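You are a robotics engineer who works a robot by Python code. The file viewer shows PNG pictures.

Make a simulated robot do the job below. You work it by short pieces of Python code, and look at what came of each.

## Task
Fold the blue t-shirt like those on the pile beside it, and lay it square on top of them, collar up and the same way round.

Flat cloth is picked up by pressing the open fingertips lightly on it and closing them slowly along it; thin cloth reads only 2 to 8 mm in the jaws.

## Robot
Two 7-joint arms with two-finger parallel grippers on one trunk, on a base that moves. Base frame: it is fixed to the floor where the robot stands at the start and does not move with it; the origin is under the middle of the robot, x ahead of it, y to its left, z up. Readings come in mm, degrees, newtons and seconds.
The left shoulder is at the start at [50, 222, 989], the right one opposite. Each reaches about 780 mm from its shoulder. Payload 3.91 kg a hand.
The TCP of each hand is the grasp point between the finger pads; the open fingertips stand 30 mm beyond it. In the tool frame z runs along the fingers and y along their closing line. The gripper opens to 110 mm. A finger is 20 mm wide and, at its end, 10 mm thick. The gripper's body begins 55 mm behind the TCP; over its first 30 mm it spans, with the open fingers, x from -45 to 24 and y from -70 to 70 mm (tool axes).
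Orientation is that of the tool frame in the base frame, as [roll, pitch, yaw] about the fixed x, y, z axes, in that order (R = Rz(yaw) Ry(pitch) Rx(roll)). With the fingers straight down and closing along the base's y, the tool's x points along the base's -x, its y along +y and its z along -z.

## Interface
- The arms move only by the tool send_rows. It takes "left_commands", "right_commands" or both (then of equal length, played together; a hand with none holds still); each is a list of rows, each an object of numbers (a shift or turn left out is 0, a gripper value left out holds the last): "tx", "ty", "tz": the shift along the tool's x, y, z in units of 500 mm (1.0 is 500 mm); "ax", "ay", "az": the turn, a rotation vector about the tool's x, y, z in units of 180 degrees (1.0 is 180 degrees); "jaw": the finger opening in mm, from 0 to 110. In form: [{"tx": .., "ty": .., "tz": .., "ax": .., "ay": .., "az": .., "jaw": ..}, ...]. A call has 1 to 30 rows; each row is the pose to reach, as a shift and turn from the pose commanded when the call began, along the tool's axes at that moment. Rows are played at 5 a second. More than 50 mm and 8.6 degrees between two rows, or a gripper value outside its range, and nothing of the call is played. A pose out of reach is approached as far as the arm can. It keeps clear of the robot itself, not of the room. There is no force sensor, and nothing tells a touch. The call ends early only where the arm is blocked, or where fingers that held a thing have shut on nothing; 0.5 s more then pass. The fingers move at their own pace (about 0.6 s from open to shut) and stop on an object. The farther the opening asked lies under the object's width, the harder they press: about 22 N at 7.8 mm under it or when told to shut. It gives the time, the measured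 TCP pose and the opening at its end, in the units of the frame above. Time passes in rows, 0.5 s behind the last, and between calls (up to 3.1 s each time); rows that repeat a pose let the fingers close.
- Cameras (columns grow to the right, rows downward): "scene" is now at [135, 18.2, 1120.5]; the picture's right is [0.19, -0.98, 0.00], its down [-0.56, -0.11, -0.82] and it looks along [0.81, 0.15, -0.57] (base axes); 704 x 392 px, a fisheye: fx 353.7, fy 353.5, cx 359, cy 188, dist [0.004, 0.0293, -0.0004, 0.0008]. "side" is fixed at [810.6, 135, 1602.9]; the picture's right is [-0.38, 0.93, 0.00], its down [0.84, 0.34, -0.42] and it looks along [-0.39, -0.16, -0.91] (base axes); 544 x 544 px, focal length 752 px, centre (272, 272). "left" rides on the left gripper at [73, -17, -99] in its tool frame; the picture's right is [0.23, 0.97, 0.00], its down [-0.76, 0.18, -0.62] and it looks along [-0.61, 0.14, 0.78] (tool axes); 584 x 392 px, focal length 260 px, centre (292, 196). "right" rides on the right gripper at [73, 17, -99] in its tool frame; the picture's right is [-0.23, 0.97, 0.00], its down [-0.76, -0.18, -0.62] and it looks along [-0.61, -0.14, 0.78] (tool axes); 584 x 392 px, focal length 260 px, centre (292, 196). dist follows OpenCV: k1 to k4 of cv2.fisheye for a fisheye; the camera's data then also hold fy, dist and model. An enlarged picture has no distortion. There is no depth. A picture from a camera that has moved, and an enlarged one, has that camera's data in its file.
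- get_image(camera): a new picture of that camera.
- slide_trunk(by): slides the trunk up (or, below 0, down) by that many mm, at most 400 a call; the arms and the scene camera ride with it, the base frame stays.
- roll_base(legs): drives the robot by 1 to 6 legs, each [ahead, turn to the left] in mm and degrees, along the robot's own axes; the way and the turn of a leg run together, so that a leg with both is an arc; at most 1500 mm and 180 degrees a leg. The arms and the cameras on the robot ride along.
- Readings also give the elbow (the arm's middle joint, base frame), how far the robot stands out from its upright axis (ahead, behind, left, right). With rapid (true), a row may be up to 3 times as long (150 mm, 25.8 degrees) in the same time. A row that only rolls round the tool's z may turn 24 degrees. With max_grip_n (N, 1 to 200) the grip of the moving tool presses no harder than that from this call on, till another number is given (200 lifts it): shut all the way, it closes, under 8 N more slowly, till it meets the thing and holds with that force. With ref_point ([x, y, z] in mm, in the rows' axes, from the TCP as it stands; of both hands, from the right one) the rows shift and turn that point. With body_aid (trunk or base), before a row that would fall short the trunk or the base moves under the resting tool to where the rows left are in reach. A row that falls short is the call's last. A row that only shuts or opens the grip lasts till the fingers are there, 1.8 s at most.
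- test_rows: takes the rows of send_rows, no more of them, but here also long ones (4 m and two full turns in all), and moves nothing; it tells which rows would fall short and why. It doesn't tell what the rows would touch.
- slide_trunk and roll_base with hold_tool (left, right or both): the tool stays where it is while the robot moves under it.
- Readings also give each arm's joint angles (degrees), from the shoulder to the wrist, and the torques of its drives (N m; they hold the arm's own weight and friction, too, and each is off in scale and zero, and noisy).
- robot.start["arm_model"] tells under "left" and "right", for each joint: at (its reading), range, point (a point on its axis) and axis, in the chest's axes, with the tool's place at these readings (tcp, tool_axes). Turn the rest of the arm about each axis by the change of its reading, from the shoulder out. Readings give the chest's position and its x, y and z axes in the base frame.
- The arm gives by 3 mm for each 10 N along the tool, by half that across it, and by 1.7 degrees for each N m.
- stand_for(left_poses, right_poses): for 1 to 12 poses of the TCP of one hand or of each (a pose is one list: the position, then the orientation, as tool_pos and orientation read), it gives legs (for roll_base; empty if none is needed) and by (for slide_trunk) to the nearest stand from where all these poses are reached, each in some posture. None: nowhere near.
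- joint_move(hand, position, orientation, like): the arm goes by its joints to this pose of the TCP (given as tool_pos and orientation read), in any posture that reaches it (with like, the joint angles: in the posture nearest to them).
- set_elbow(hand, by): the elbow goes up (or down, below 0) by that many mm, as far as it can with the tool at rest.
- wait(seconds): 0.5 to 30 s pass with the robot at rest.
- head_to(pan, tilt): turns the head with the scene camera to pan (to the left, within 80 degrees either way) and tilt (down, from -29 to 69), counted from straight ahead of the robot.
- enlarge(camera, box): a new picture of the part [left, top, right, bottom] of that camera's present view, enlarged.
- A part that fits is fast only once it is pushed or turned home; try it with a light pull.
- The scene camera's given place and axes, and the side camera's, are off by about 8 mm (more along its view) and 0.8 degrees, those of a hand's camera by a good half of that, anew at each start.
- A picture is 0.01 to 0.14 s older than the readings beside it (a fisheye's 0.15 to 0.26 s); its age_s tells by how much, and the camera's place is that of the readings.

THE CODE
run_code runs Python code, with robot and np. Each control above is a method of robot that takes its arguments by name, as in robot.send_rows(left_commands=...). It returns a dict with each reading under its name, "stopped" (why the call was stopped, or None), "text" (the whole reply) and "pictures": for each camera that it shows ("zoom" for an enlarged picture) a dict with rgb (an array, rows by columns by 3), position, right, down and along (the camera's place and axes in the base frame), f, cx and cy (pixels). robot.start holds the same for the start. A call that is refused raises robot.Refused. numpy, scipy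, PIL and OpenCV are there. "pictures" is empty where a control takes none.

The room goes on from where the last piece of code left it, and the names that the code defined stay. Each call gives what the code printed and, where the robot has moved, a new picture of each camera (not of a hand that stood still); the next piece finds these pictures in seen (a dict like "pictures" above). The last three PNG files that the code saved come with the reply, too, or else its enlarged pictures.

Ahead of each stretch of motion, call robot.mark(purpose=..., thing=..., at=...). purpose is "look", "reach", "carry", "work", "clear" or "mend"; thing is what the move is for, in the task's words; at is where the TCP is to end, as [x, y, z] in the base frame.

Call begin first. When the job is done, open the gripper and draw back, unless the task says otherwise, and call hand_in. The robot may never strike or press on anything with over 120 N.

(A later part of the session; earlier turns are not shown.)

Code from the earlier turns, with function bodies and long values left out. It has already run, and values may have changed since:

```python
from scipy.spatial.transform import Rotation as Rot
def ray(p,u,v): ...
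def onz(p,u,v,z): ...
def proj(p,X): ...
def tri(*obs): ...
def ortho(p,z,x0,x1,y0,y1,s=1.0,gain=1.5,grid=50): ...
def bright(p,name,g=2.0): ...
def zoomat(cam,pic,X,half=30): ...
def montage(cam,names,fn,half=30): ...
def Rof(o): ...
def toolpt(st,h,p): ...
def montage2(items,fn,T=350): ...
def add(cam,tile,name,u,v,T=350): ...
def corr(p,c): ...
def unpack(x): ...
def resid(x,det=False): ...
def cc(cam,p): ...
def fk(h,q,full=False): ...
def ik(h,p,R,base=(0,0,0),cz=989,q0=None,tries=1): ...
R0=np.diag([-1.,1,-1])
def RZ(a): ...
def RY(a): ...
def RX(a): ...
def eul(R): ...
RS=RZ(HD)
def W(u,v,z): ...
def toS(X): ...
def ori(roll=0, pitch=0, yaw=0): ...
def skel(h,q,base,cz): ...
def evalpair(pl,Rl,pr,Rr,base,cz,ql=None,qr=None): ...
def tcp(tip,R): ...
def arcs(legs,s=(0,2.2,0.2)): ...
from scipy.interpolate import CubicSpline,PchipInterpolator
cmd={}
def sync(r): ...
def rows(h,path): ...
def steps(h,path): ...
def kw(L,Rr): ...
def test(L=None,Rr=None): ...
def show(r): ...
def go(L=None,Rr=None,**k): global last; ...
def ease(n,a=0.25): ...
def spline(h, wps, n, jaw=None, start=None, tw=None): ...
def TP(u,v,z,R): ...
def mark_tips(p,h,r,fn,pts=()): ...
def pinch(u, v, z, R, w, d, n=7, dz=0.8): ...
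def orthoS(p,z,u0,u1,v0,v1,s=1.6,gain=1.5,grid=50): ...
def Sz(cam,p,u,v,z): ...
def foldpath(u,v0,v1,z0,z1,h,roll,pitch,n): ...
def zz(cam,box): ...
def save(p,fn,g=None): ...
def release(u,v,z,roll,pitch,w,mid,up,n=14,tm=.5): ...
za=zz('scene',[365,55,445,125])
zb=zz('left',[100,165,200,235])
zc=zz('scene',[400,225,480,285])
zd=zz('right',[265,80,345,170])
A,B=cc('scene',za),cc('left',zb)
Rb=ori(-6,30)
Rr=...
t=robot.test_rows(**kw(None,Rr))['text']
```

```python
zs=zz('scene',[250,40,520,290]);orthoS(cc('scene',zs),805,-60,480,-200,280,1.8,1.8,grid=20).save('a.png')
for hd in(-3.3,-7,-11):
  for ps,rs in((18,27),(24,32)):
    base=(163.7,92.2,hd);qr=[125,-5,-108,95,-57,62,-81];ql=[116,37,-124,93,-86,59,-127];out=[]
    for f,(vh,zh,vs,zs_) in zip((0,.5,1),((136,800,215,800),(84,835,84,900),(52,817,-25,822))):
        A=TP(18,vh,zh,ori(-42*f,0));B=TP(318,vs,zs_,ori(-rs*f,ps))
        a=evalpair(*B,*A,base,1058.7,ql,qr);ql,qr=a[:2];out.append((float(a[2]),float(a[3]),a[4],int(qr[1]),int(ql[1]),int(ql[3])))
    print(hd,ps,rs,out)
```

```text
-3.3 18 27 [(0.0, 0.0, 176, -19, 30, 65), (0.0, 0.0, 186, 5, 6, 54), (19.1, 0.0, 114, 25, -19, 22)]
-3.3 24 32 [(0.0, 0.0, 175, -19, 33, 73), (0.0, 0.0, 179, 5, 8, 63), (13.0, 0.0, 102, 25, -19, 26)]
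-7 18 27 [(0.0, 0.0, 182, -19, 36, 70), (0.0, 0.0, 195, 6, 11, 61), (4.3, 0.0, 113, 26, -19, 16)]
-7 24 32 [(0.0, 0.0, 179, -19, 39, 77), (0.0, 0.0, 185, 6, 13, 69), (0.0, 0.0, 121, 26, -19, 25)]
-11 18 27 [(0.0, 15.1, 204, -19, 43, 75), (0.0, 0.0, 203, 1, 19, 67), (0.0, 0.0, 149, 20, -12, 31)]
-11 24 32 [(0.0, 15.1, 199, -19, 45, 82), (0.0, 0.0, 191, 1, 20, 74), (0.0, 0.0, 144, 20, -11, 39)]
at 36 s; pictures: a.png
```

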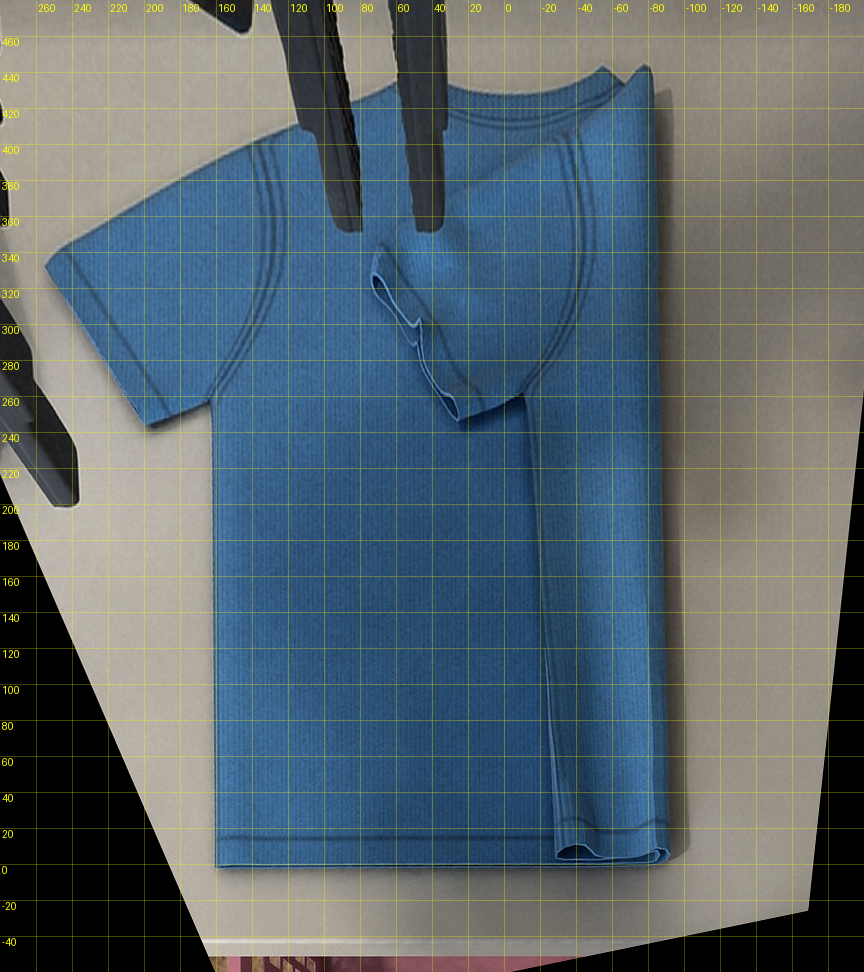

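```python
robot.mark(purpose='reach',thing='blue t-shirt, left sleeve and hem corner',at=[float(x) for x in W(333,227,860)])
r=robot.roll_base(legs=[[0,-16.3]]);last=r;sync(r);show(r)
Rh=ori(0,0);Rs_=ori(0,22)
L=spline('left',[TP(270,215,925,Rs_),TP(333,227.5,830,Rs_)],18,29)
Rr=spline('right',[TP(25,70,915,Rh),TP(18,136,828,Rh)],18,32)
test(L,Rr)
print(Sz('scene',r['pictures']['scene'],352,196,803) if 'scene' in r['pictures'] else '')
```

```text
left tipS [109.6  54.6 940. ] err [0. 0. 0.] 0.0 w 17.9 q [ 121.   35. -108.  109.  -70.   80. -123.] tq [12.85, -0.67, 5.62, -2.94, -0.01, -0.27, 0.06]
right tipS [169.5 -97.4 939.9] err [0. 0. 0.] 0.0 w 17.9 q [ 115.   16. -104.   90.  -81.   82.  -96.] tq [12.63, 0.72, 5.58, -2.33, -0.2, 0.07, 0.06]
t 37.8 chest [163.8, 92.2, 1059.1] [166.9, 91.4, -8.0] stopped None
steps [(np.float64(28.2), np.float64(2.5)), (np.float64(27.0), np.float64(2.3))] 18
every row is in reach
at 38 s; pictures: scene, right, left, side
```

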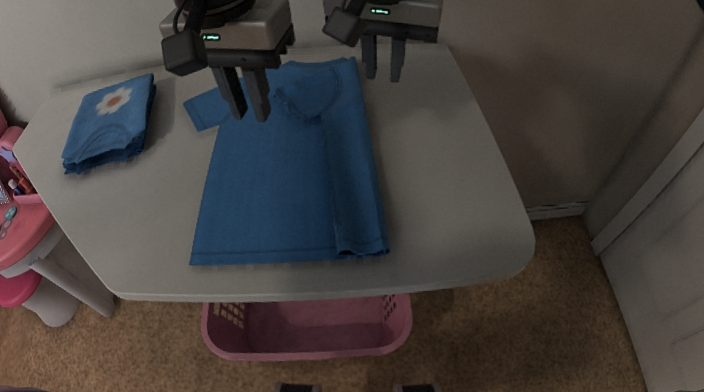

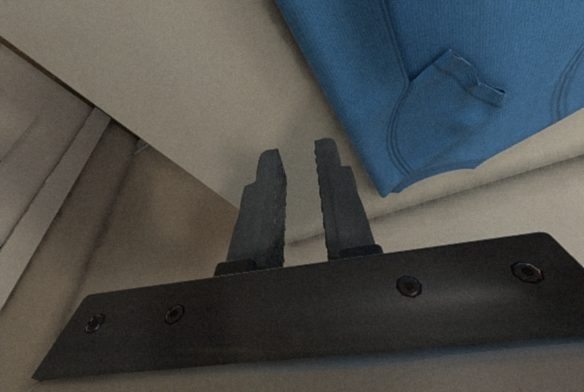

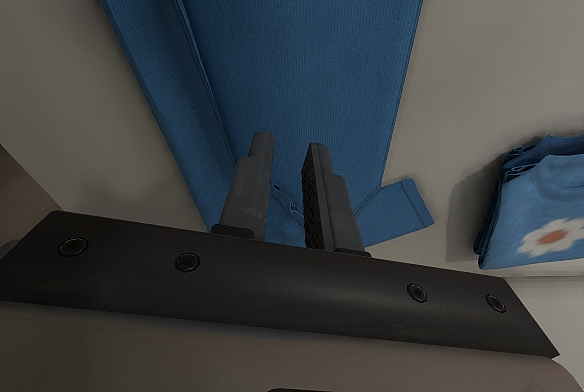

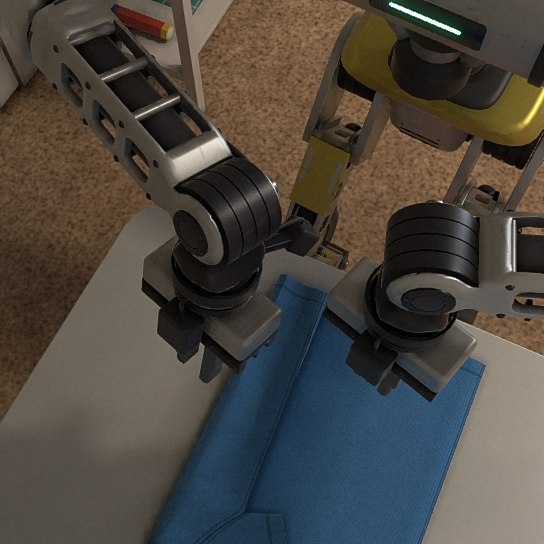

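```python
print(Sz('left',seen['left'],434,223,803),Sz('left',seen['left'],411,178,803),Sz('scene',seen['scene'],190,265,803))
L=spline('left',[TP(280,215,910,Rs_),TP(333,227.5,828,Rs_),TP(333,227.5,803.6,Rs_)],21,29,tw=[0,.55,.84,1])
Rr=spline('right',[TP(25,80,905,Rh),TP(18,136,826,Rh),TP(18,136,800,Rh)],21,32,tw=[0,.55,.84,1])
test(L,Rr)
if 'every row' in robot.test_rows(**kw(L,Rr))['text']:
    robot.mark(purpose='reach',thing='blue t-shirt, left sleeve and hem corner',at=[float(x) for x in L[-1][0]])
    r=go(L,Rr)
```

```text
[335.2 254.8 803. ] [245.7 198.3 803. ] [ -0.  159.9 803. ]
steps [(np.float64(28.9), np.float64(2.6)), (np.float64(28.1), np.float64(2.4))] 21
every row is in reach
left tipS [333.  227.2 806.4] err [-0.1 -0.4  2.8] 0.4 w 28.9 q [ 100.   41. -118.   72.  -90.   54. -142.] tq [13.36, -1.92, 4.94, -1.92, -0.13, -0.59, 0.19]
right tipS [ 17.9 135.5 802.4] err [-0.2 -0.4  2.4] 0.1 w 31.8 q [  99.  -22. -105.   74.  -77.   75.  -91.] tq [8.78, 0.63, 4.15, -1.26, 0.03, -0.19, 0.08]
t 42.1 chest [163.2, 92.0, 1059.3] [166.9, 91.4, -8.0] stopped None
at 42 s; pictures: scene, right, left, side
```

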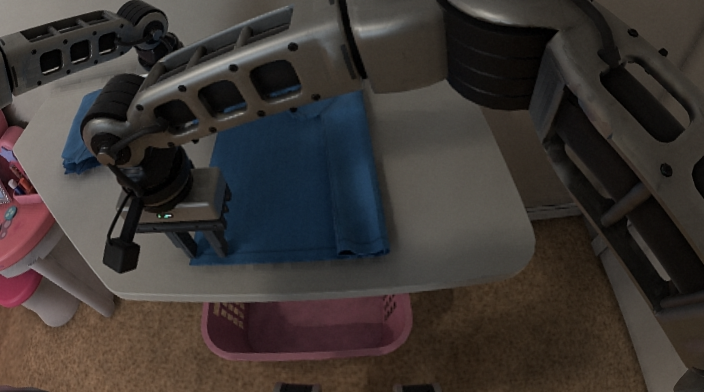

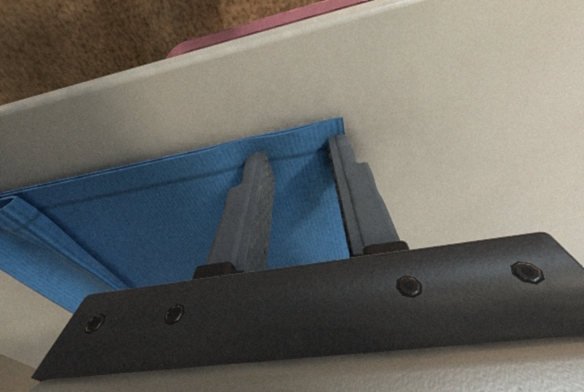

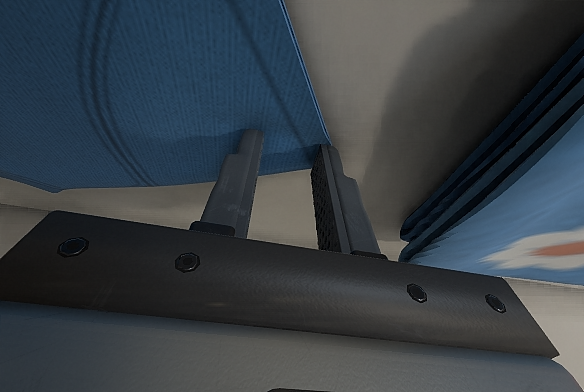

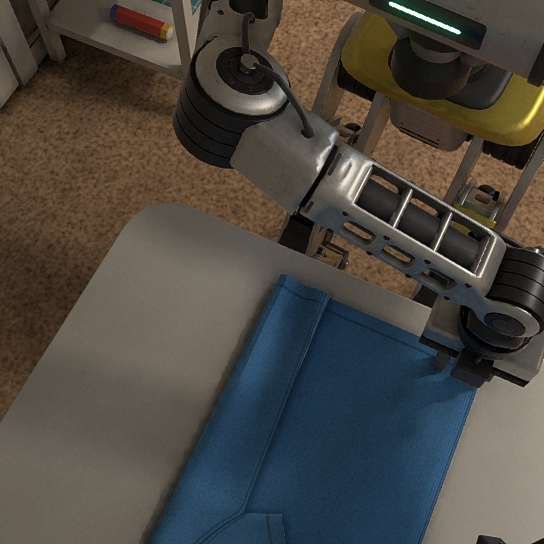

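```python
pre=dict(seen)
L=pinch(333,227.5,803.6,Rs_,29,(0,-1),n=6,dz=.6);Rr=pinch(18,136,800,Rh,32,(0,-1),n=6,dz=.4)
robot.mark(purpose='reach',thing='blue t-shirt, left sleeve and hem corner',at=[float(x) for x in L[-1][0]])
r=go(L,Rr)
save(zz('left',[220,70,390,200]),'a.png');save(zz('right',[220,80,390,200]),'b.png')
def edge_side(p,rowsy=(290,400,520)):
    a=p['rgb'].astype(int);m=(a[...,2]-a[...,0])>25
    return [Sz('side',p,np.argmax(m[y])-.5,y,806)[:2] for y in rowsy]
print(edge_side(pre['side']),edge_side(robot.get_image(camera='side')['pictures']['side']))
```

```text
left tipS [333.3 215.4 806.5] err [ 0.3 -0.1  2.3] 0.1 w 2.0 q [ 100.   40. -117.   72.  -90.   55. -141.] tq [13.98, -1.22, 4.54, -1.54, -0.14, -0.49, 0.19]
right tipS [ 18.2 123.  802.4] err [0.2 0.4 2. ] 0.1 w 5.6 q [  99.  -20. -105.   78.  -77.   74.  -90.] tq [9.46, 1.58, 3.97, -0.92, -0.03, 0.32, 0.02]
t 49.0 chest [163.3, 92.1, 1059.1] [166.9, 91.4, -8.0] stopped None
[array([ 18.3, -91.4]), array([161.5, -88.3]), array([298.1, -84.5])] [array([ 16.8, -88.3]), array([159.6, -84.4]), array([295.9, -79.9])]
at 49 s; pictures: scene, right, left, side, a.png, b.png
```

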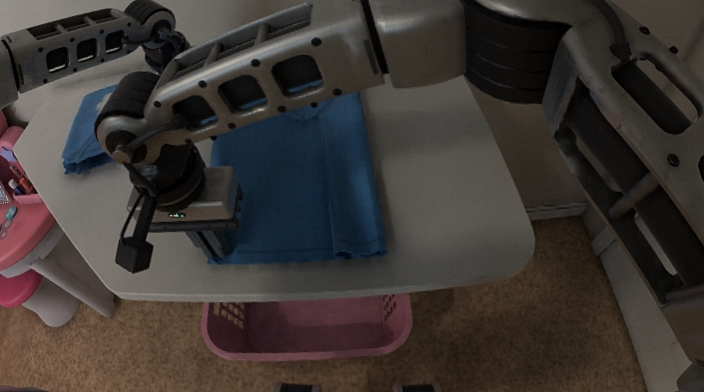

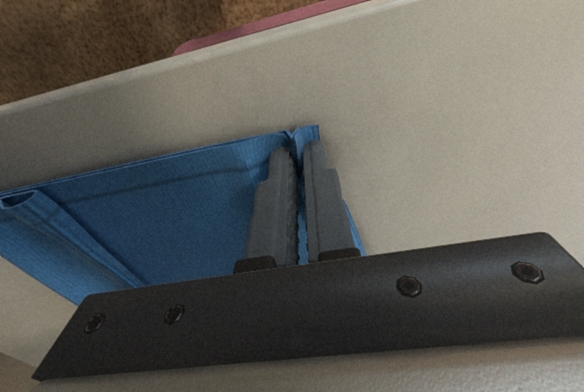

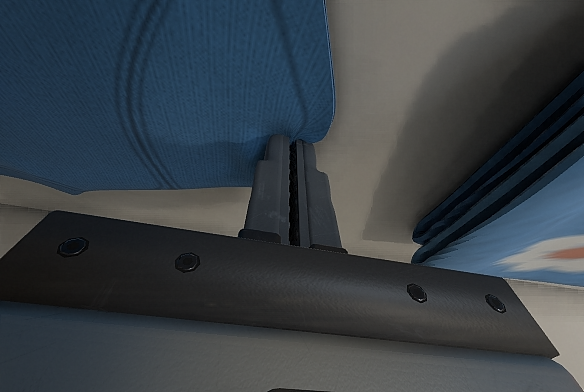

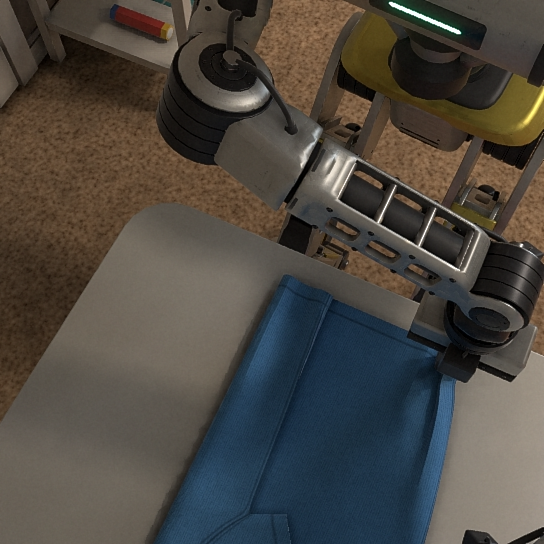

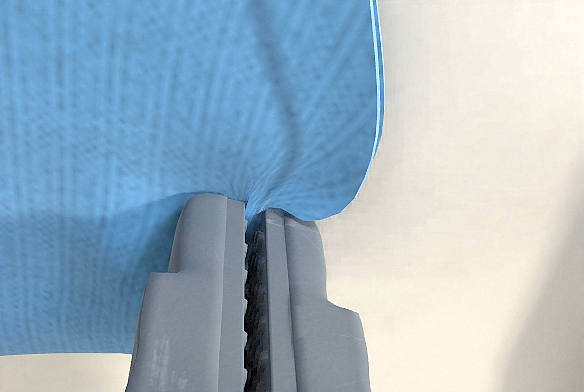

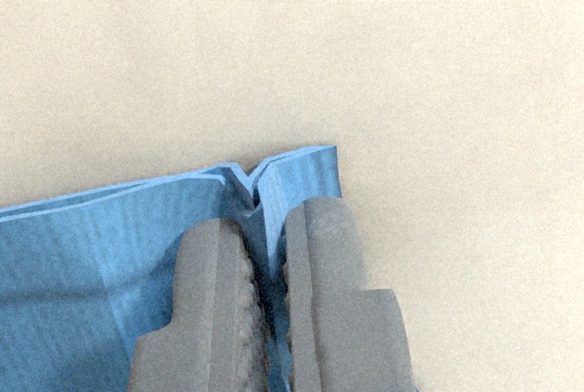

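```python
FL=foldpath(333,215.5,-17,807,828,85,-27,22,17);FR=foldpath(18,122.5,56,803,818,24,-42,0,17)
test(FL,FR)
robot.mark(purpose='work',thing='blue t-shirt, fold the left side in',at=[float(x) for x in FL[-1][0]])
r=go(FL[:6],FR[:6])
```

```text
steps [(np.float64(26.9), np.float64(2.2)), (np.float64(9.0), np.float64(3.4))] 17
every row is in reach
left tipS [332.6 160.  886.3] err [-0.4 -0.5  0.3] 0.1 w 1.9 q [ 108.   29. -117.   71.  -92.   70. -134.] tq [16.94, -0.89, 5.09, -2.5, -0.52, -0.51, 0.2]
right tipS [ 17.7 106.9 828.4] err [-0.5  0.2  0.2] 0.3 w 5.3 q [ 100.   -4. -103.   96.  -82.   60.  -86.] tq [11.14, 0.87, 6.26, -1.28, 0.17, -0.13, -0.01]
t 50.7 chest [163.8, 92.4, 1058.9] [166.9, 91.4, -8.0] stopped None
at 51 s; pictures: scene, right, left, side
```

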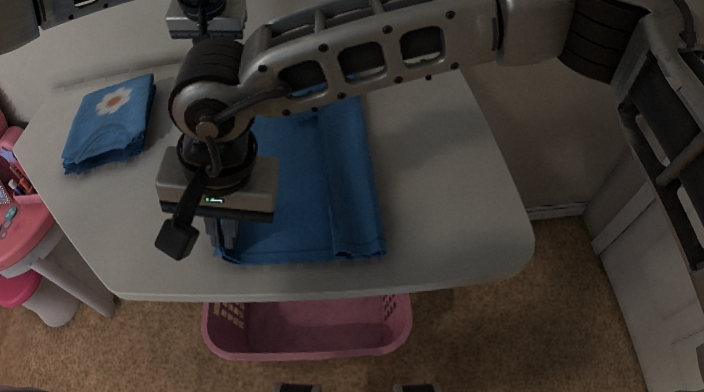

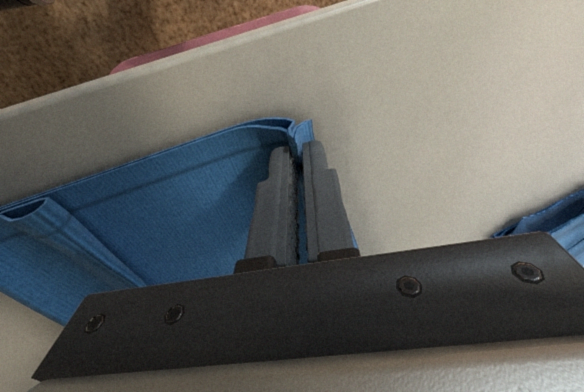

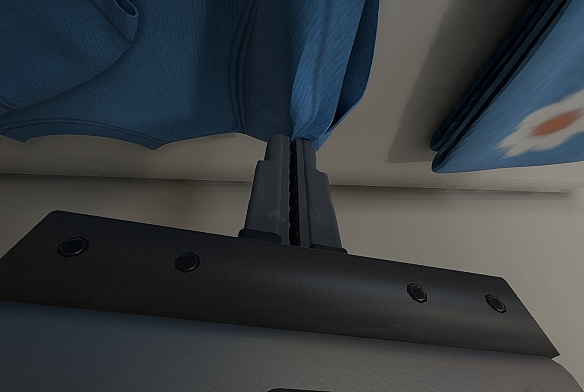

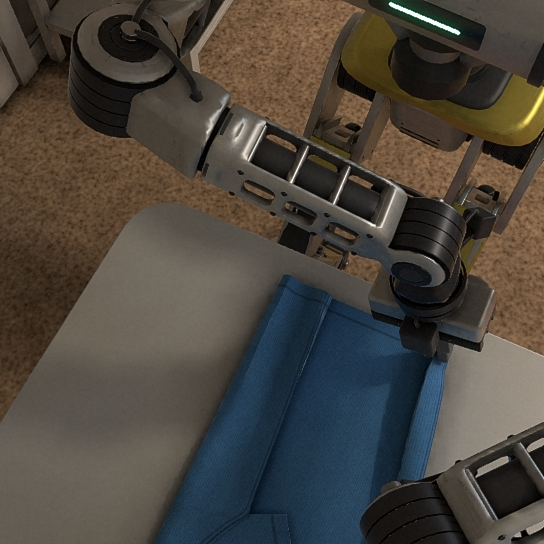

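```python
r=go(FL[6:],FR[6:])
orthoS(cc('scene',zz('scene',[170,40,440,290])),807,-60,480,-200,280,1.8,1.8,grid=20).save('a.png')
save(zz('left',[190,0,420,200]),'b.png')
```

```text
left tipS [332.9 -17.7 827.6] err [-0.1 -0.7 -0.4] 0.1 w 1.9 q [  91.  -17. -121.   24.  -95.   81. -137.] tq [17.78, -0.4, 2.04, -3.33, -0.65, -0.28, 0.07]
right tipS [ 17.6  55.8 818.5] err [-0.4 -0.1  0.6] 0.2 w 5.2 q [  89.   23. -104.  115.  -96.   36.  -92.] tq [10.84, 0.35, 6.13, 0.9, 0.07, -0.58, 0.02]
t 53.4 chest [163.8, 92.1, 1058.9] [166.9, 91.4, -8.0] stopped None
at 54 s; pictures: scene, right, left, side, a.png, b.png
```

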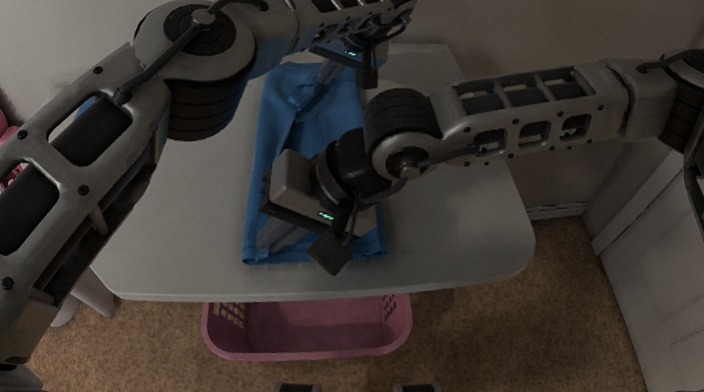

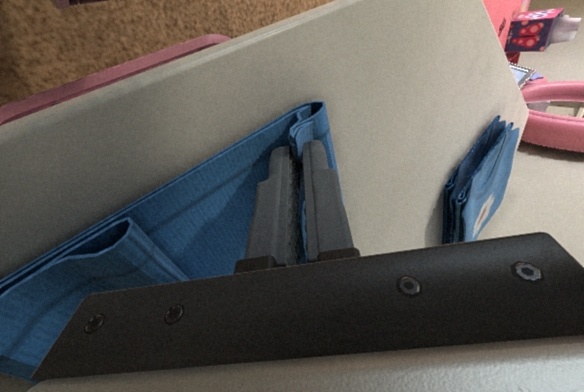

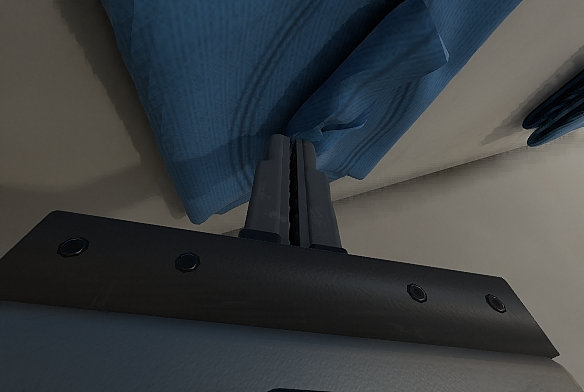

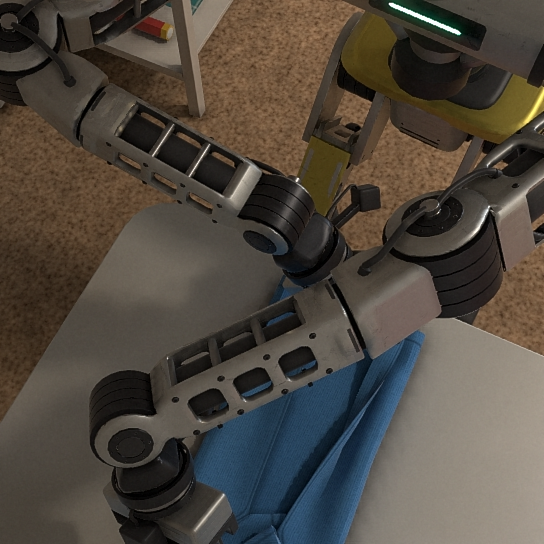

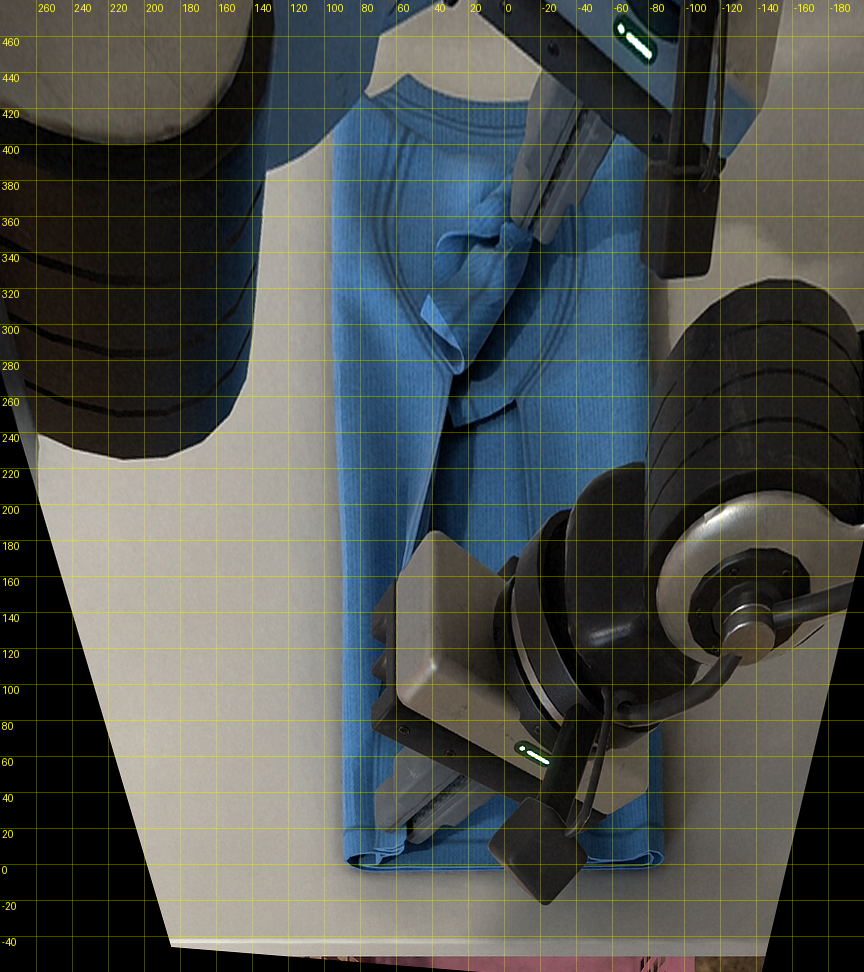

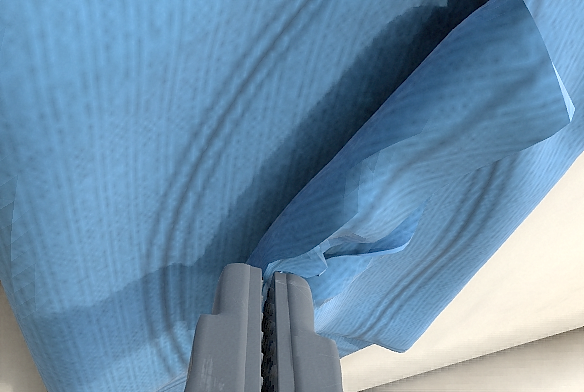

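```python
preL=spline('left',[TP(333,-26,825,ori(-23,22))],2,0);preR=spline('right',[TP(18,53,818,ori(-42,0))],2,0)
L=preL+release(333,-26,825,-23,22,18,TP(322,-78,823,ori(0,31)),TP(230,70,930,ori(0,22)),17)
Rr=preR+release(18,53,818,-42,0,18,TP(18,-8,823,ori(-30,0)),TP(90,-150,940,ori(0,10)),17)
test(L,Rr)
if 'every row' in robot.test_rows(**kw(L,Rr))['text']:
    robot.mark(purpose='clear',thing='blue t-shirt, left side',at=[float(x) for x in L[-1][0]])
    r=go(L,Rr)
    orthoS(cc('scene',zz('scene',[170,40,440,290])),807,-60,480,-200,280,1.8,1.8,grid=20).save('a.png')
    za=zz('scene',[255,50,365,140]);save(za,'b.png')
```

```text
steps [(np.float64(38.2), np.float64(3.7)), (np.float64(32.6), np.float64(4.7))] 21
every row is in reach
left tipS [230.   70.5 930.1] err [-0.   0.5  0.1] 0.1 w 17.9 q [ 118.   32. -114.   98.  -88.   71. -112.] tq [13.89, -1.79, 6.15, -2.75, -0.32, -0.41, 0.14]
right tipS [  90.3 -150.3  940.7] err [ 0.3 -0.3  0.7] 0.0 w 18.1 q [ 119.   32. -104.  112.  -76.   80. -109.] tq [10.64, 0.15, 5.32, -1.83, -0.22, -0.08, 0.06]
t 58.2 chest [163.8, 92.2, 1059.5] [166.9, 91.4, -8.0] stopped None
at 58 s; pictures: scene, right, left, side, a.png, b.png
```

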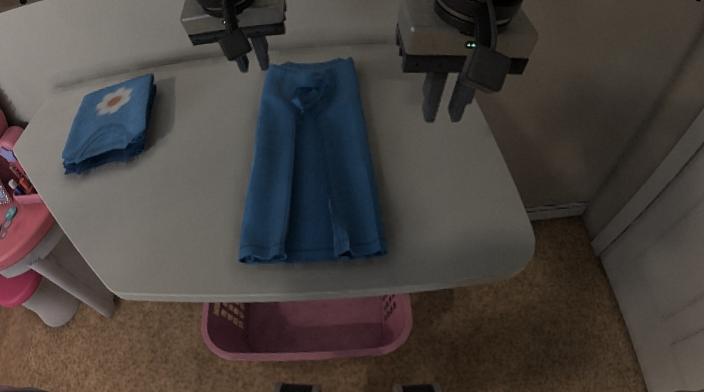

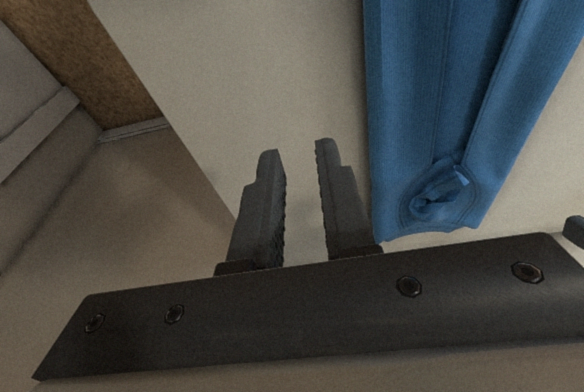

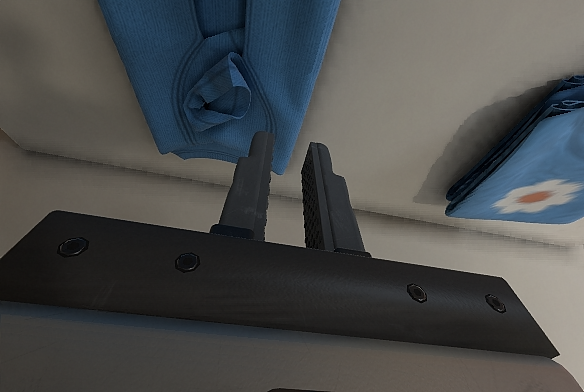

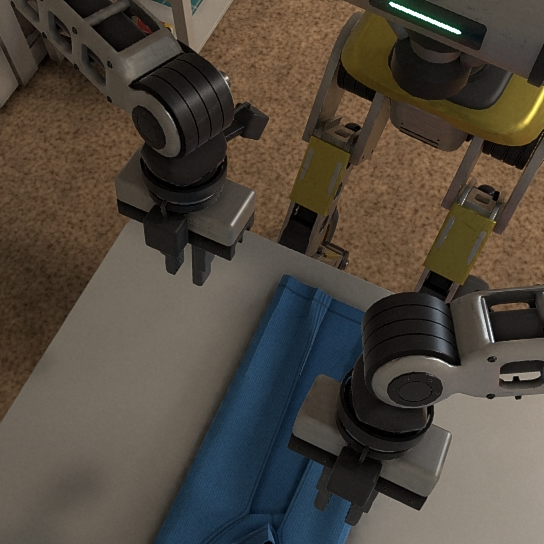

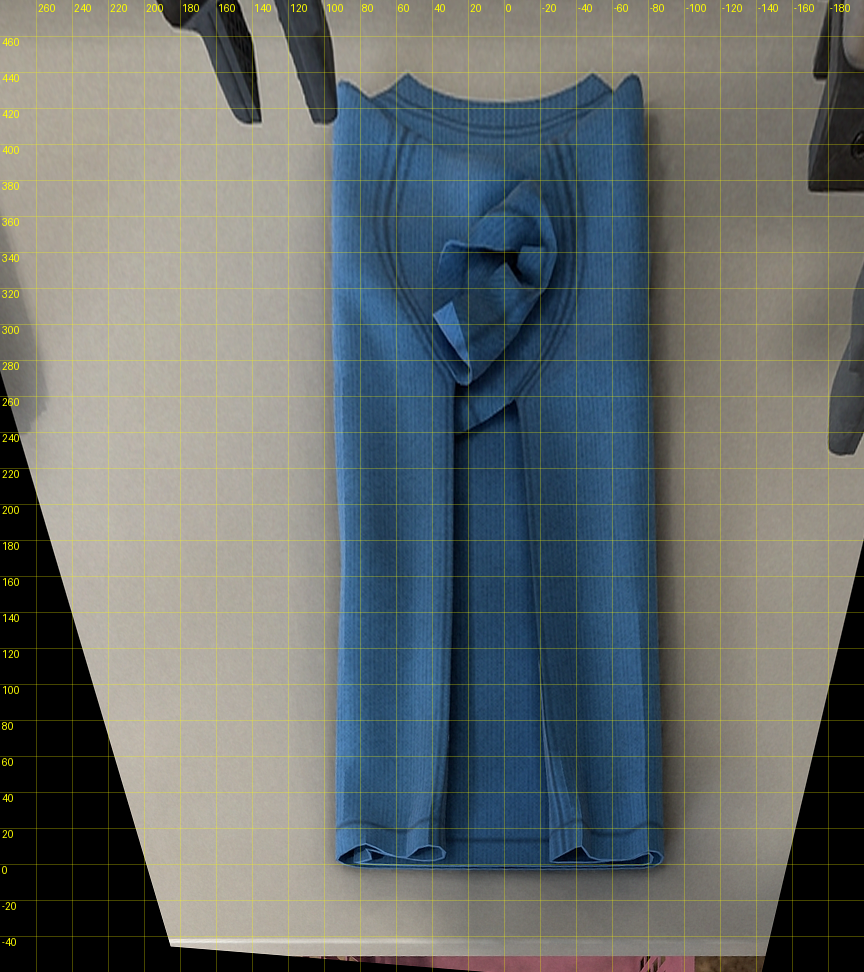

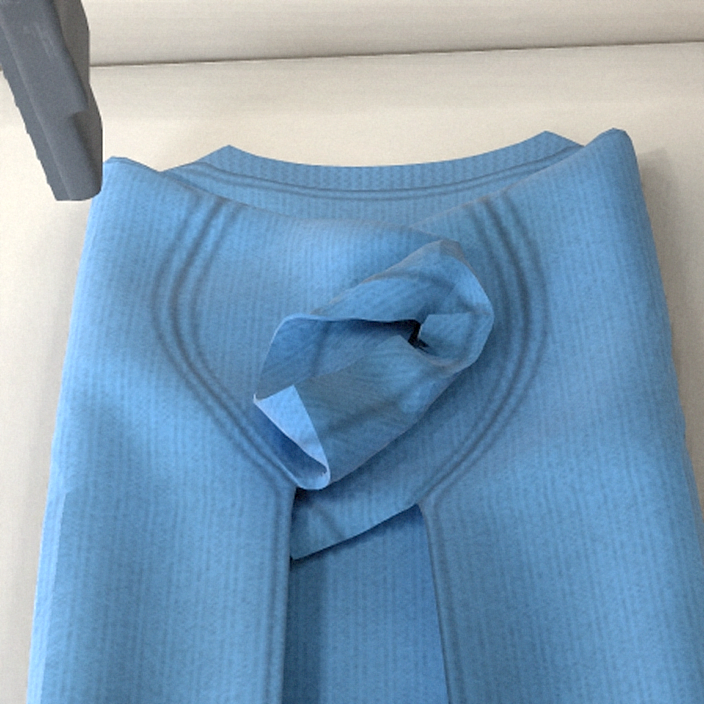

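```python
zb=zz('left',[165,25,285,145]);save(zb,'a.png')
zc=zz('right',[395,145,495,235]);save(zc,'b.png')
```

```text
at 58 s; pictures: a.png, b.png
```

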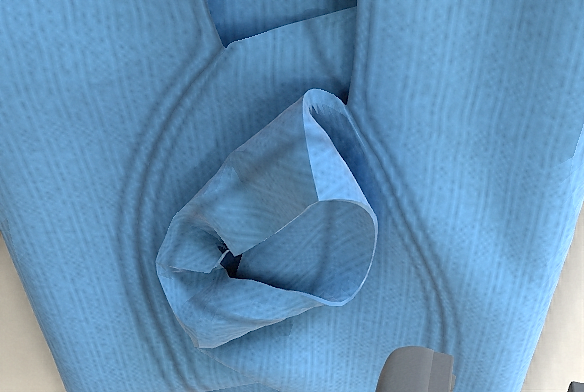

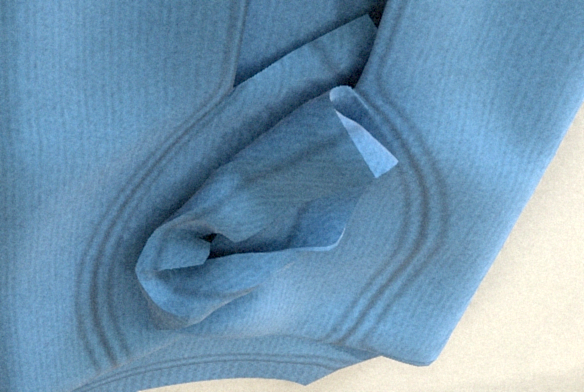

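```python
A,B,Cc=cc('scene',za),cc('left',zb),cc('right',zc)
for nm,o in dict(kink=((A,295,387),(B,316,201),(Cc,376,177)),left=((A,254,398),(B,377,218),(Cc,397,162)),farleft=((A,290,317),(B,340,304),(Cc,333,248)),mid=((A,408,343),(B,240,255),(Cc,236,240)),near=((A,329,478),(B,305,97),(Cc,331,95)),farR=((A,450,241),(B,199,347),(Cc,163,325)),right=((A,494,318),(B,156,262),(Cc,136,268)),pitR=((A,419,504),(B,226,48),(Cc,234,87)),
  collarL=((A,229,146),(Cc,307,385)),shL=((A,108,157),(Cc,430,366))).items():
    X,res=tri(*o);print(nm,toS(X).round(1),res)
```

```text
kink [270.5  22.6 838.2] [0.6 0.8 0.3]
left [282.2  36.5 825.7] [0.8 0.6 0.8]
farleft [319.2  27.5 825. ] [0.4 0.4 0.4]
mid [309.5  -3.6 822.6] [2.3 1.1 1.3]
near [256.3  15.9 818.5] [0.1 1.  0.9]
farR [355.1 -18.8 822.5] [0.7 0.5 1. ]
right [324.1 -30.  818.1] [0.3 0.8 0.6]
pitR [256.1  -6.6 808.2] [0.6 0.4 0.6]
collarL [442.8  53.6 804.1] [0. 0.]
shL [420.2  88.3 815.9] [0.2 0.2]
at 58 s; pictures: none, as the robot has not moved
```

```python
Rb=ori(6,30)
L=spline('left',[TP(304,62,850,Rb),TP(310,53,822,Rb),TP(304,0,821,Rb),TP(300,-62,823.5,Rb),TP(288,-72,856,Rb),TP(225,60,930,ori(0,24))],27,0,tw=[0,.16,.26,.48,.7,.78,1])
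test(L,None)
if 'every row' in robot.test_rows(**kw(L,None))['text']:
    robot.mark(purpose='mend',thing='blue t-shirt, curled left cuff',at=[float(x) for x in TP(300,-62,823.5,Rb)[0]])
    r=go(L,None)
    orthoS(cc('scene',zz('scene',[170,40,440,290])),807,-60,480,-200,280,1.8,1.8,grid=20).save('a.png')
    za=zz('scene',[255,50,365,140]);save(za,'b.png');zb=zz('left',[150,20,300,170]);save(zb,'c.png')
```

```text
steps [(np.float64(29.6), np.float64(2.6))] 27
every row is in reach
left tipS [224.6  59.5 929.8] err [-0.5 -0.6 -0.2] 0.2 w 0.0 q [ 119.   31. -114.  100.  -90.   70. -108.] tq [14.42, -1.07, 6.2, -2.95, -0.37, -0.31, 0.21]
right tipS [  90.1 -150.3  940.2] err [ 0.1 -0.3  0.2] 0.0 w 18.1 q [ 119.   33. -104.  112.  -76.   80. -109.] tq [11.12, -0.71, 5.43, -2.17, -0.14, -0.01, 0.05]
t 63.9 chest [163.8, 92.1, 1059.1] [167.0, 91.4, -8.0] stopped None
at 64 s; pictures: scene, left, side, a.png, b.png, c.png
```

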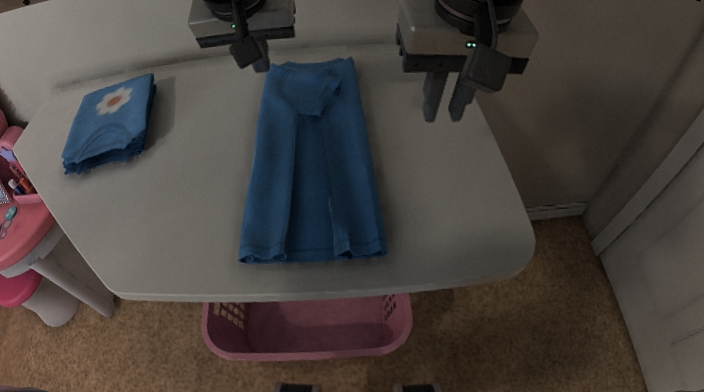

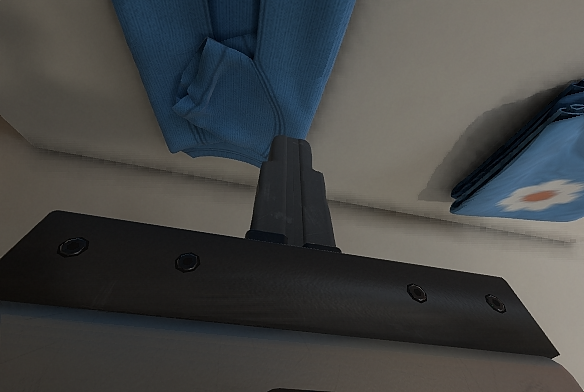

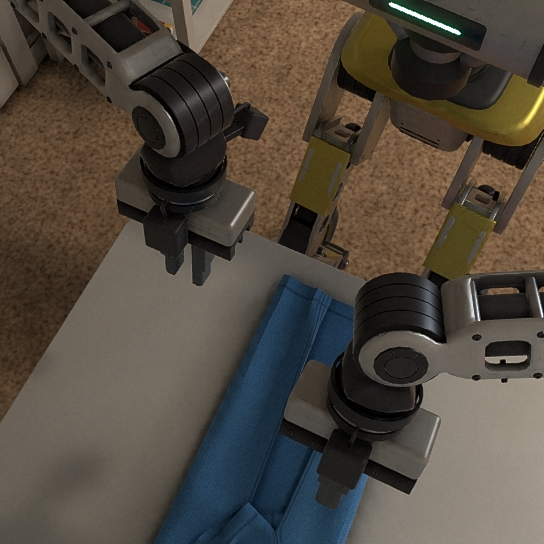

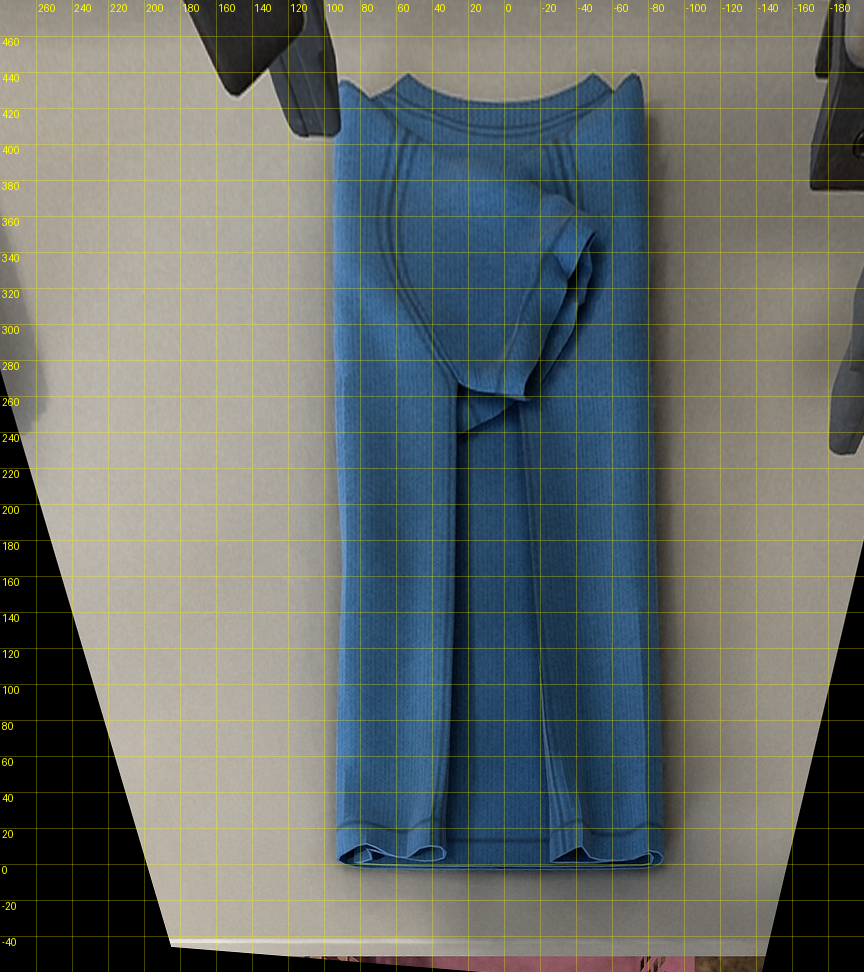

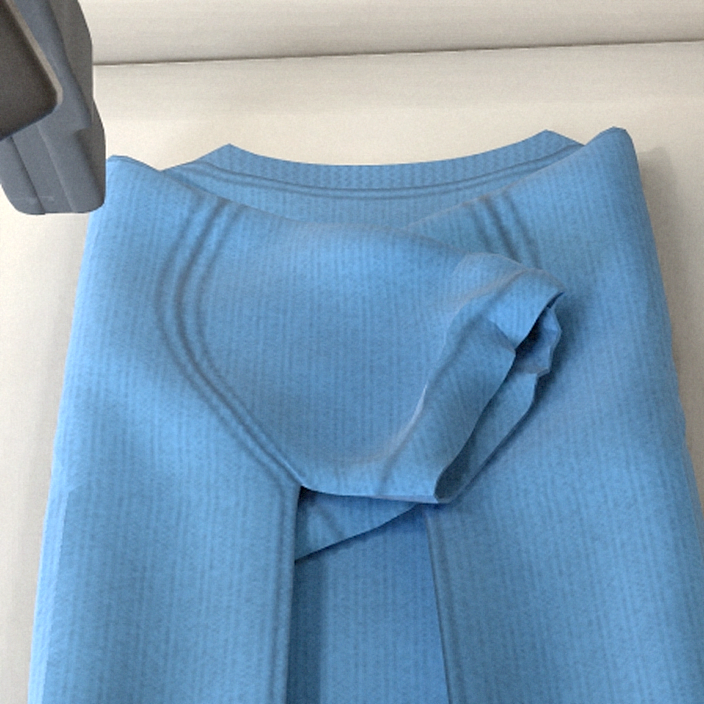

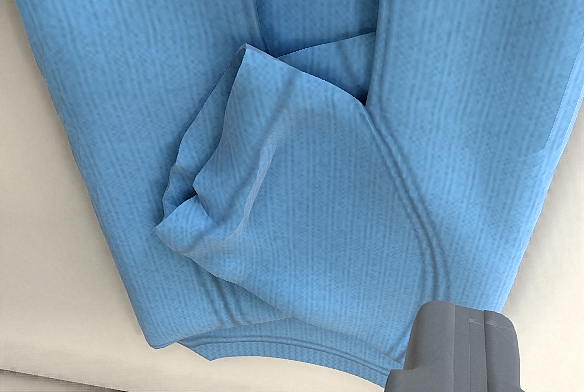

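```python
def ori2(lu,lv,psi):
    # lu, lv: lean of the wrist toward +u, +v (deg); psi: turn about the vertical
    return RS@Rot.from_rotvec(np.radians([-lv,lu,0])).as_matrix()@RZ(psi)@R0
F180=RZ(180)
def lowest(p,R):
    pts=[[x,y,z] for x in(-45,24) for y in(-70,70) for z in(-55,-85)]+[[x,y,z] for x in(55,93) for y in(-37,37) for z in(-95,-125)]
    return min((p+R@np.array(a))[2] for a in pts)
def halfpath(s,v0,n=30,u0=408,u1=34,z0=810,z1=824):
    T=[0,.15,.35,.5,.75,1]
    U=PchipInterpolator(T,[u0,u0-28,u0-112,(u0+u1)/2,u1+82,u1]);Zz=PchipInterpolator(T,[z0,868,922,932,882,z1])
    LU=PchipInterpolator(T,[-31,-33,-20,-2,18,24]);LV=PchipInterpolator(T,[14,24,48,56,50,34]);PS=PchipInterpolator([0,.15,.5,.85,1],[180,160,90,22,4])
    return [TP(float(U(t)),v0+s*4*t,float(Zz(t)),ori2(float(LU(t)),s*float(LV(t)),s*float(PS(t))))+(0,) for t in n]
ts=np.linspace(0,1,11)
HL=halfpath(1,74,ts);HR=halfpath(-1,-57,ts)
for hd in(1,):
    base=(163.7,92.2,hd);ql=[100,10,-118,40,-90,54,50];qr=[100,10,-118,40,-90,54,50]
    for i in range(11):
        a=evalpair(*HL[i][:2],*HR[i][:2],base,1058.7,ql,qr);ql,qr=a[:2];print(i,[float(x) for x in a[2:]],ql.round(),qr.round(),round(lowest(*HL[i][:2])))
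print(zoomat.__name__)
A=cc('scene',za)
print([Sz('scene',za,u,v,807) for u,v in((92,195),(86,230),(640,180),(650,230))])
```

```text
0 [0.0, 0.0, 90.0] [  85.   -2. -102.   20.  -76.   48.   15.] [  90.    9. -110.   41.  -83.   44.   39.] 841
1 [0.0, 0.0, 112.0] [  91.   11. -102.   44.  -78.   44.   14.] [  95.   18. -109.   57.  -85.   40.   33.] 877
2 [0.0, 0.0, 151.0] [ 91.  21. -96.  57. -75.  44.  -2.] [  96.   28. -104.   69.  -82.   38.   16.] 904
3 [0.0, 0.0, 173.0] [ 87.  30. -85.  65. -65.  51. -28.] [ 91.  37. -92.  77. -70.  42. -13.] 924
4 [0.0, 0.0, 181.0] [ 83.  34. -78.  69. -57.  59. -50.] [ 85.  42. -83.  82. -61.  49. -38.] 936
5 [0.0, 0.0, 185.0] [ 80.  37. -73.  72. -52.  69. -67.] [ 81.  45. -77.  85. -53.  58. -58.] 940
6 [0.0, 0.0, 185.0] [ 77.  39. -71.  77. -51.  76. -82.] [ 78.  46. -75.  88. -52.  64. -74.] 919
7 [0.0, 0.0, 183.0] [ 73.  40. -71.  82. -52.  80. -99.] [ 74.  47. -74.  93. -53.  68. -91.] 887
8 [0.0, 0.0, 181.0] [  70.   42.  -70.   88.  -55.   81. -113.] [  71.   48.  -74.   98.  -56.   69. -105.] 862
9 [0.0, 0.0, 177.0] [  68.   43.  -71.   95.  -59.   82. -122.] [  70.   48.  -75.  103.  -60.   71. -114.] 845
10 [0.0, 0.0, 172.0] [  68.   44.  -74.  101.  -65.   83. -127.] [  70.   47.  -78.  108.  -66.   72. -118.] 833
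zoomat
[array([412.8,  94.4, 807. ]), array([393.7,  94.5, 807. ]), array([407.4, -78.4, 807. ]), array([379.8, -79.4, 807. ])]
at 64 s; pictures: none, as the robot has not moved
```

```python
robot.mark(purpose='reach',thing='blue t-shirt, shoulders',at=[float(x) for x in W(395,84,840)])
r=robot.roll_base(legs=[[0,7.5]]);last=r;sync(r);show(r)
def decomp(h):
    p,R=cmd[h];Rs=RS.T@R;w=-Rs[:,2];ax=np.cross([0,0,1],w);an=np.arccos(w[2]);rv=ax/max(np.linalg.norm(ax),1e-9)*an
    Y=Rot.from_rotvec(-rv).as_matrix()@Rs@R0.T
    return np.r_[toS(p+30*R[:,2]),np.degrees(rv[1]),-np.degrees(rv[0]),np.degrees(np.arctan2(Y[1,0],Y[0,0]))]
def keyed(keys,T,n,jaw,a=0.2):
    f=PchipInterpolator(T,np.array(keys,float));out=[]
    for t in np.clip(ease(n,a),0,1):
        k=f(t);out.append(TP(k[0],k[1],k[2],ori2(*k[3:6]))+(jaw,))
    return out
print(decomp('left'),decomp('right'))
L=keyed([decomp('left'),[300,150,915,-28,5,85],[395,100,870,-31,8,165],[408,84,838,-31,8,180]],[0,.42,.87,1],27,26,.12)
Rr=keyed([decomp('right'),[270,-135,915,-24,-5,-80],[392,-83,870,-31,-8,-165],[408,-67,838,-31,-8,-180]],[0,.45,.88,1],27,26,.12)
test(L,Rr)
```

```text
left tipS [209.6 127.  930.2] err [0. 0. 0.] 0.0 w 0.0 q [ 119.   31. -114.  100.  -90.   70. -108.] tq [13.6, -1.4, 6.12, -2.93, -0.41, -0.32, 0.21]
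right tipS [102.6 -98.4 940.3] err [0. 0. 0.] 0.0 w 18.1 q [ 119.   33. -104.  112.  -76.   80. -109.] tq [10.74, -0.79, 5.57, -2.21, -0.15, -0.04, 0.08]
t 65.1 chest [163.7, 92.1, 1059.1] [160.0, 91.5, -0.8] stopped None
[209.55056757 127.01083519 930.21514152 -23.8840435   -3.22491534
   7.24269381] [102.63077109 -98.39191883 940.25576741  -9.91894443  -1.27064609
   7.3       ]
steps [(np.float64(11.7), np.float64(8.0)), (np.float64(16.9), np.float64(8.9))] 27
right hand would fall short: row 25 (row 25: the arm is stretched; short by 10.0 mm and 277.0 degrees; another posture of the arm reaches the last pose; with body_aid the robot looks for a place from which the rows are in reach)
at 65 s; pictures: scene, right, left, side
```

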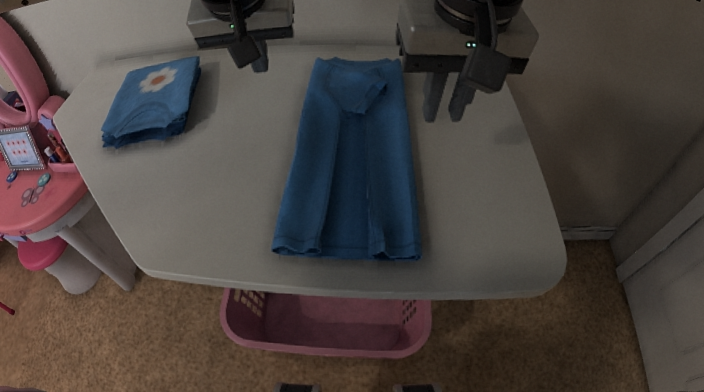

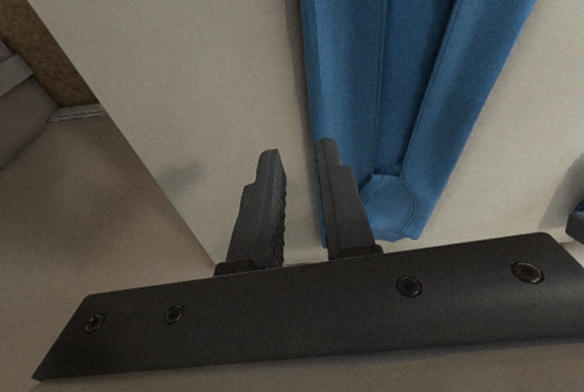

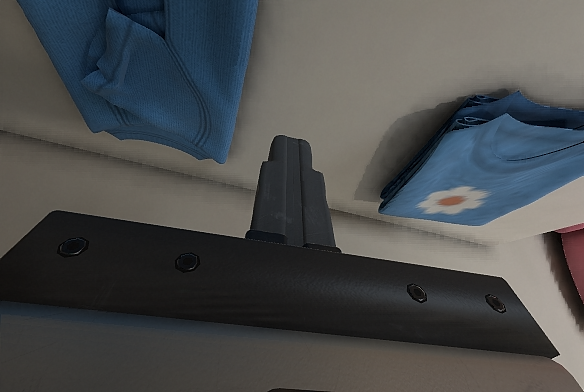

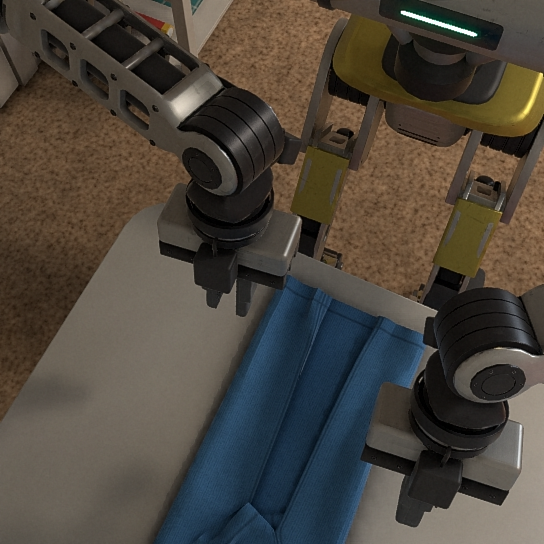

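```python
def rows(h,path):
    p0,Rr_=cmd[h];out=[];prev=np.zeros(3)
    for p,R,j in path:
        t=Rr_.T@(np.array(p)-p0)/500;a=Rot.from_matrix(Rr_.T@R).as_rotvec()/np.pi
        n=np.linalg.norm(a)
        if n>0.5:
            b=a*(n-2)/n
            if np.linalg.norm(b-prev)<np.linalg.norm(a-prev):a=b
        prev=a
        d=dict(tx=t[0],ty=t[1],tz=t[2],ax=a[0],ay=a[1],az=a[2]);d={k:float(v) for k,v in d.items()}
        if j is not None:d['jaw']=float(j)
        out.append(d)
    return out
L=keyed([decomp('left'),[300,150,915,-28,5,85],[395,100,870,-31,8,165],[408,84,838,-31,8,180]],[0,.42,.87,1],29,26,.12)
Rr=keyed([decomp('right'),[270,-135,915,-24,-5,-80],[392,-83,870,-31,-8,-165],[408,-67,838,-31,-8,-180]],[0,.45,.88,1],29,26,.12)
test(L,Rr)
L2=L[::2]+[TP(408,84,806,ori2(-31,8,180))+(26,),TP(408,73.5,808,ori2(-31,14,180))+(0,)]+halfpath(1,73.5,np.linspace(0,1,11)[1:])
R2=Rr[::2]+[TP(408,-67,806,ori2(-31,-8,-180))+(26,),TP(408,-56.5,808,ori2(-31,-14,-180))+(0,)]+halfpath(-1,-56.5,np.linspace(0,1,11)[1:])
test(L2,R2)
```

```text
steps [(np.float64(11.2), np.float64(7.5)), (np.float64(15.8), np.float64(8.3))] 29
every row is in reach
steps [(np.float64(49.0), np.float64(19.9)), (np.float64(49.0), np.float64(19.9))] 27
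every row is in reach
at 65 s; pictures: scene, side
```

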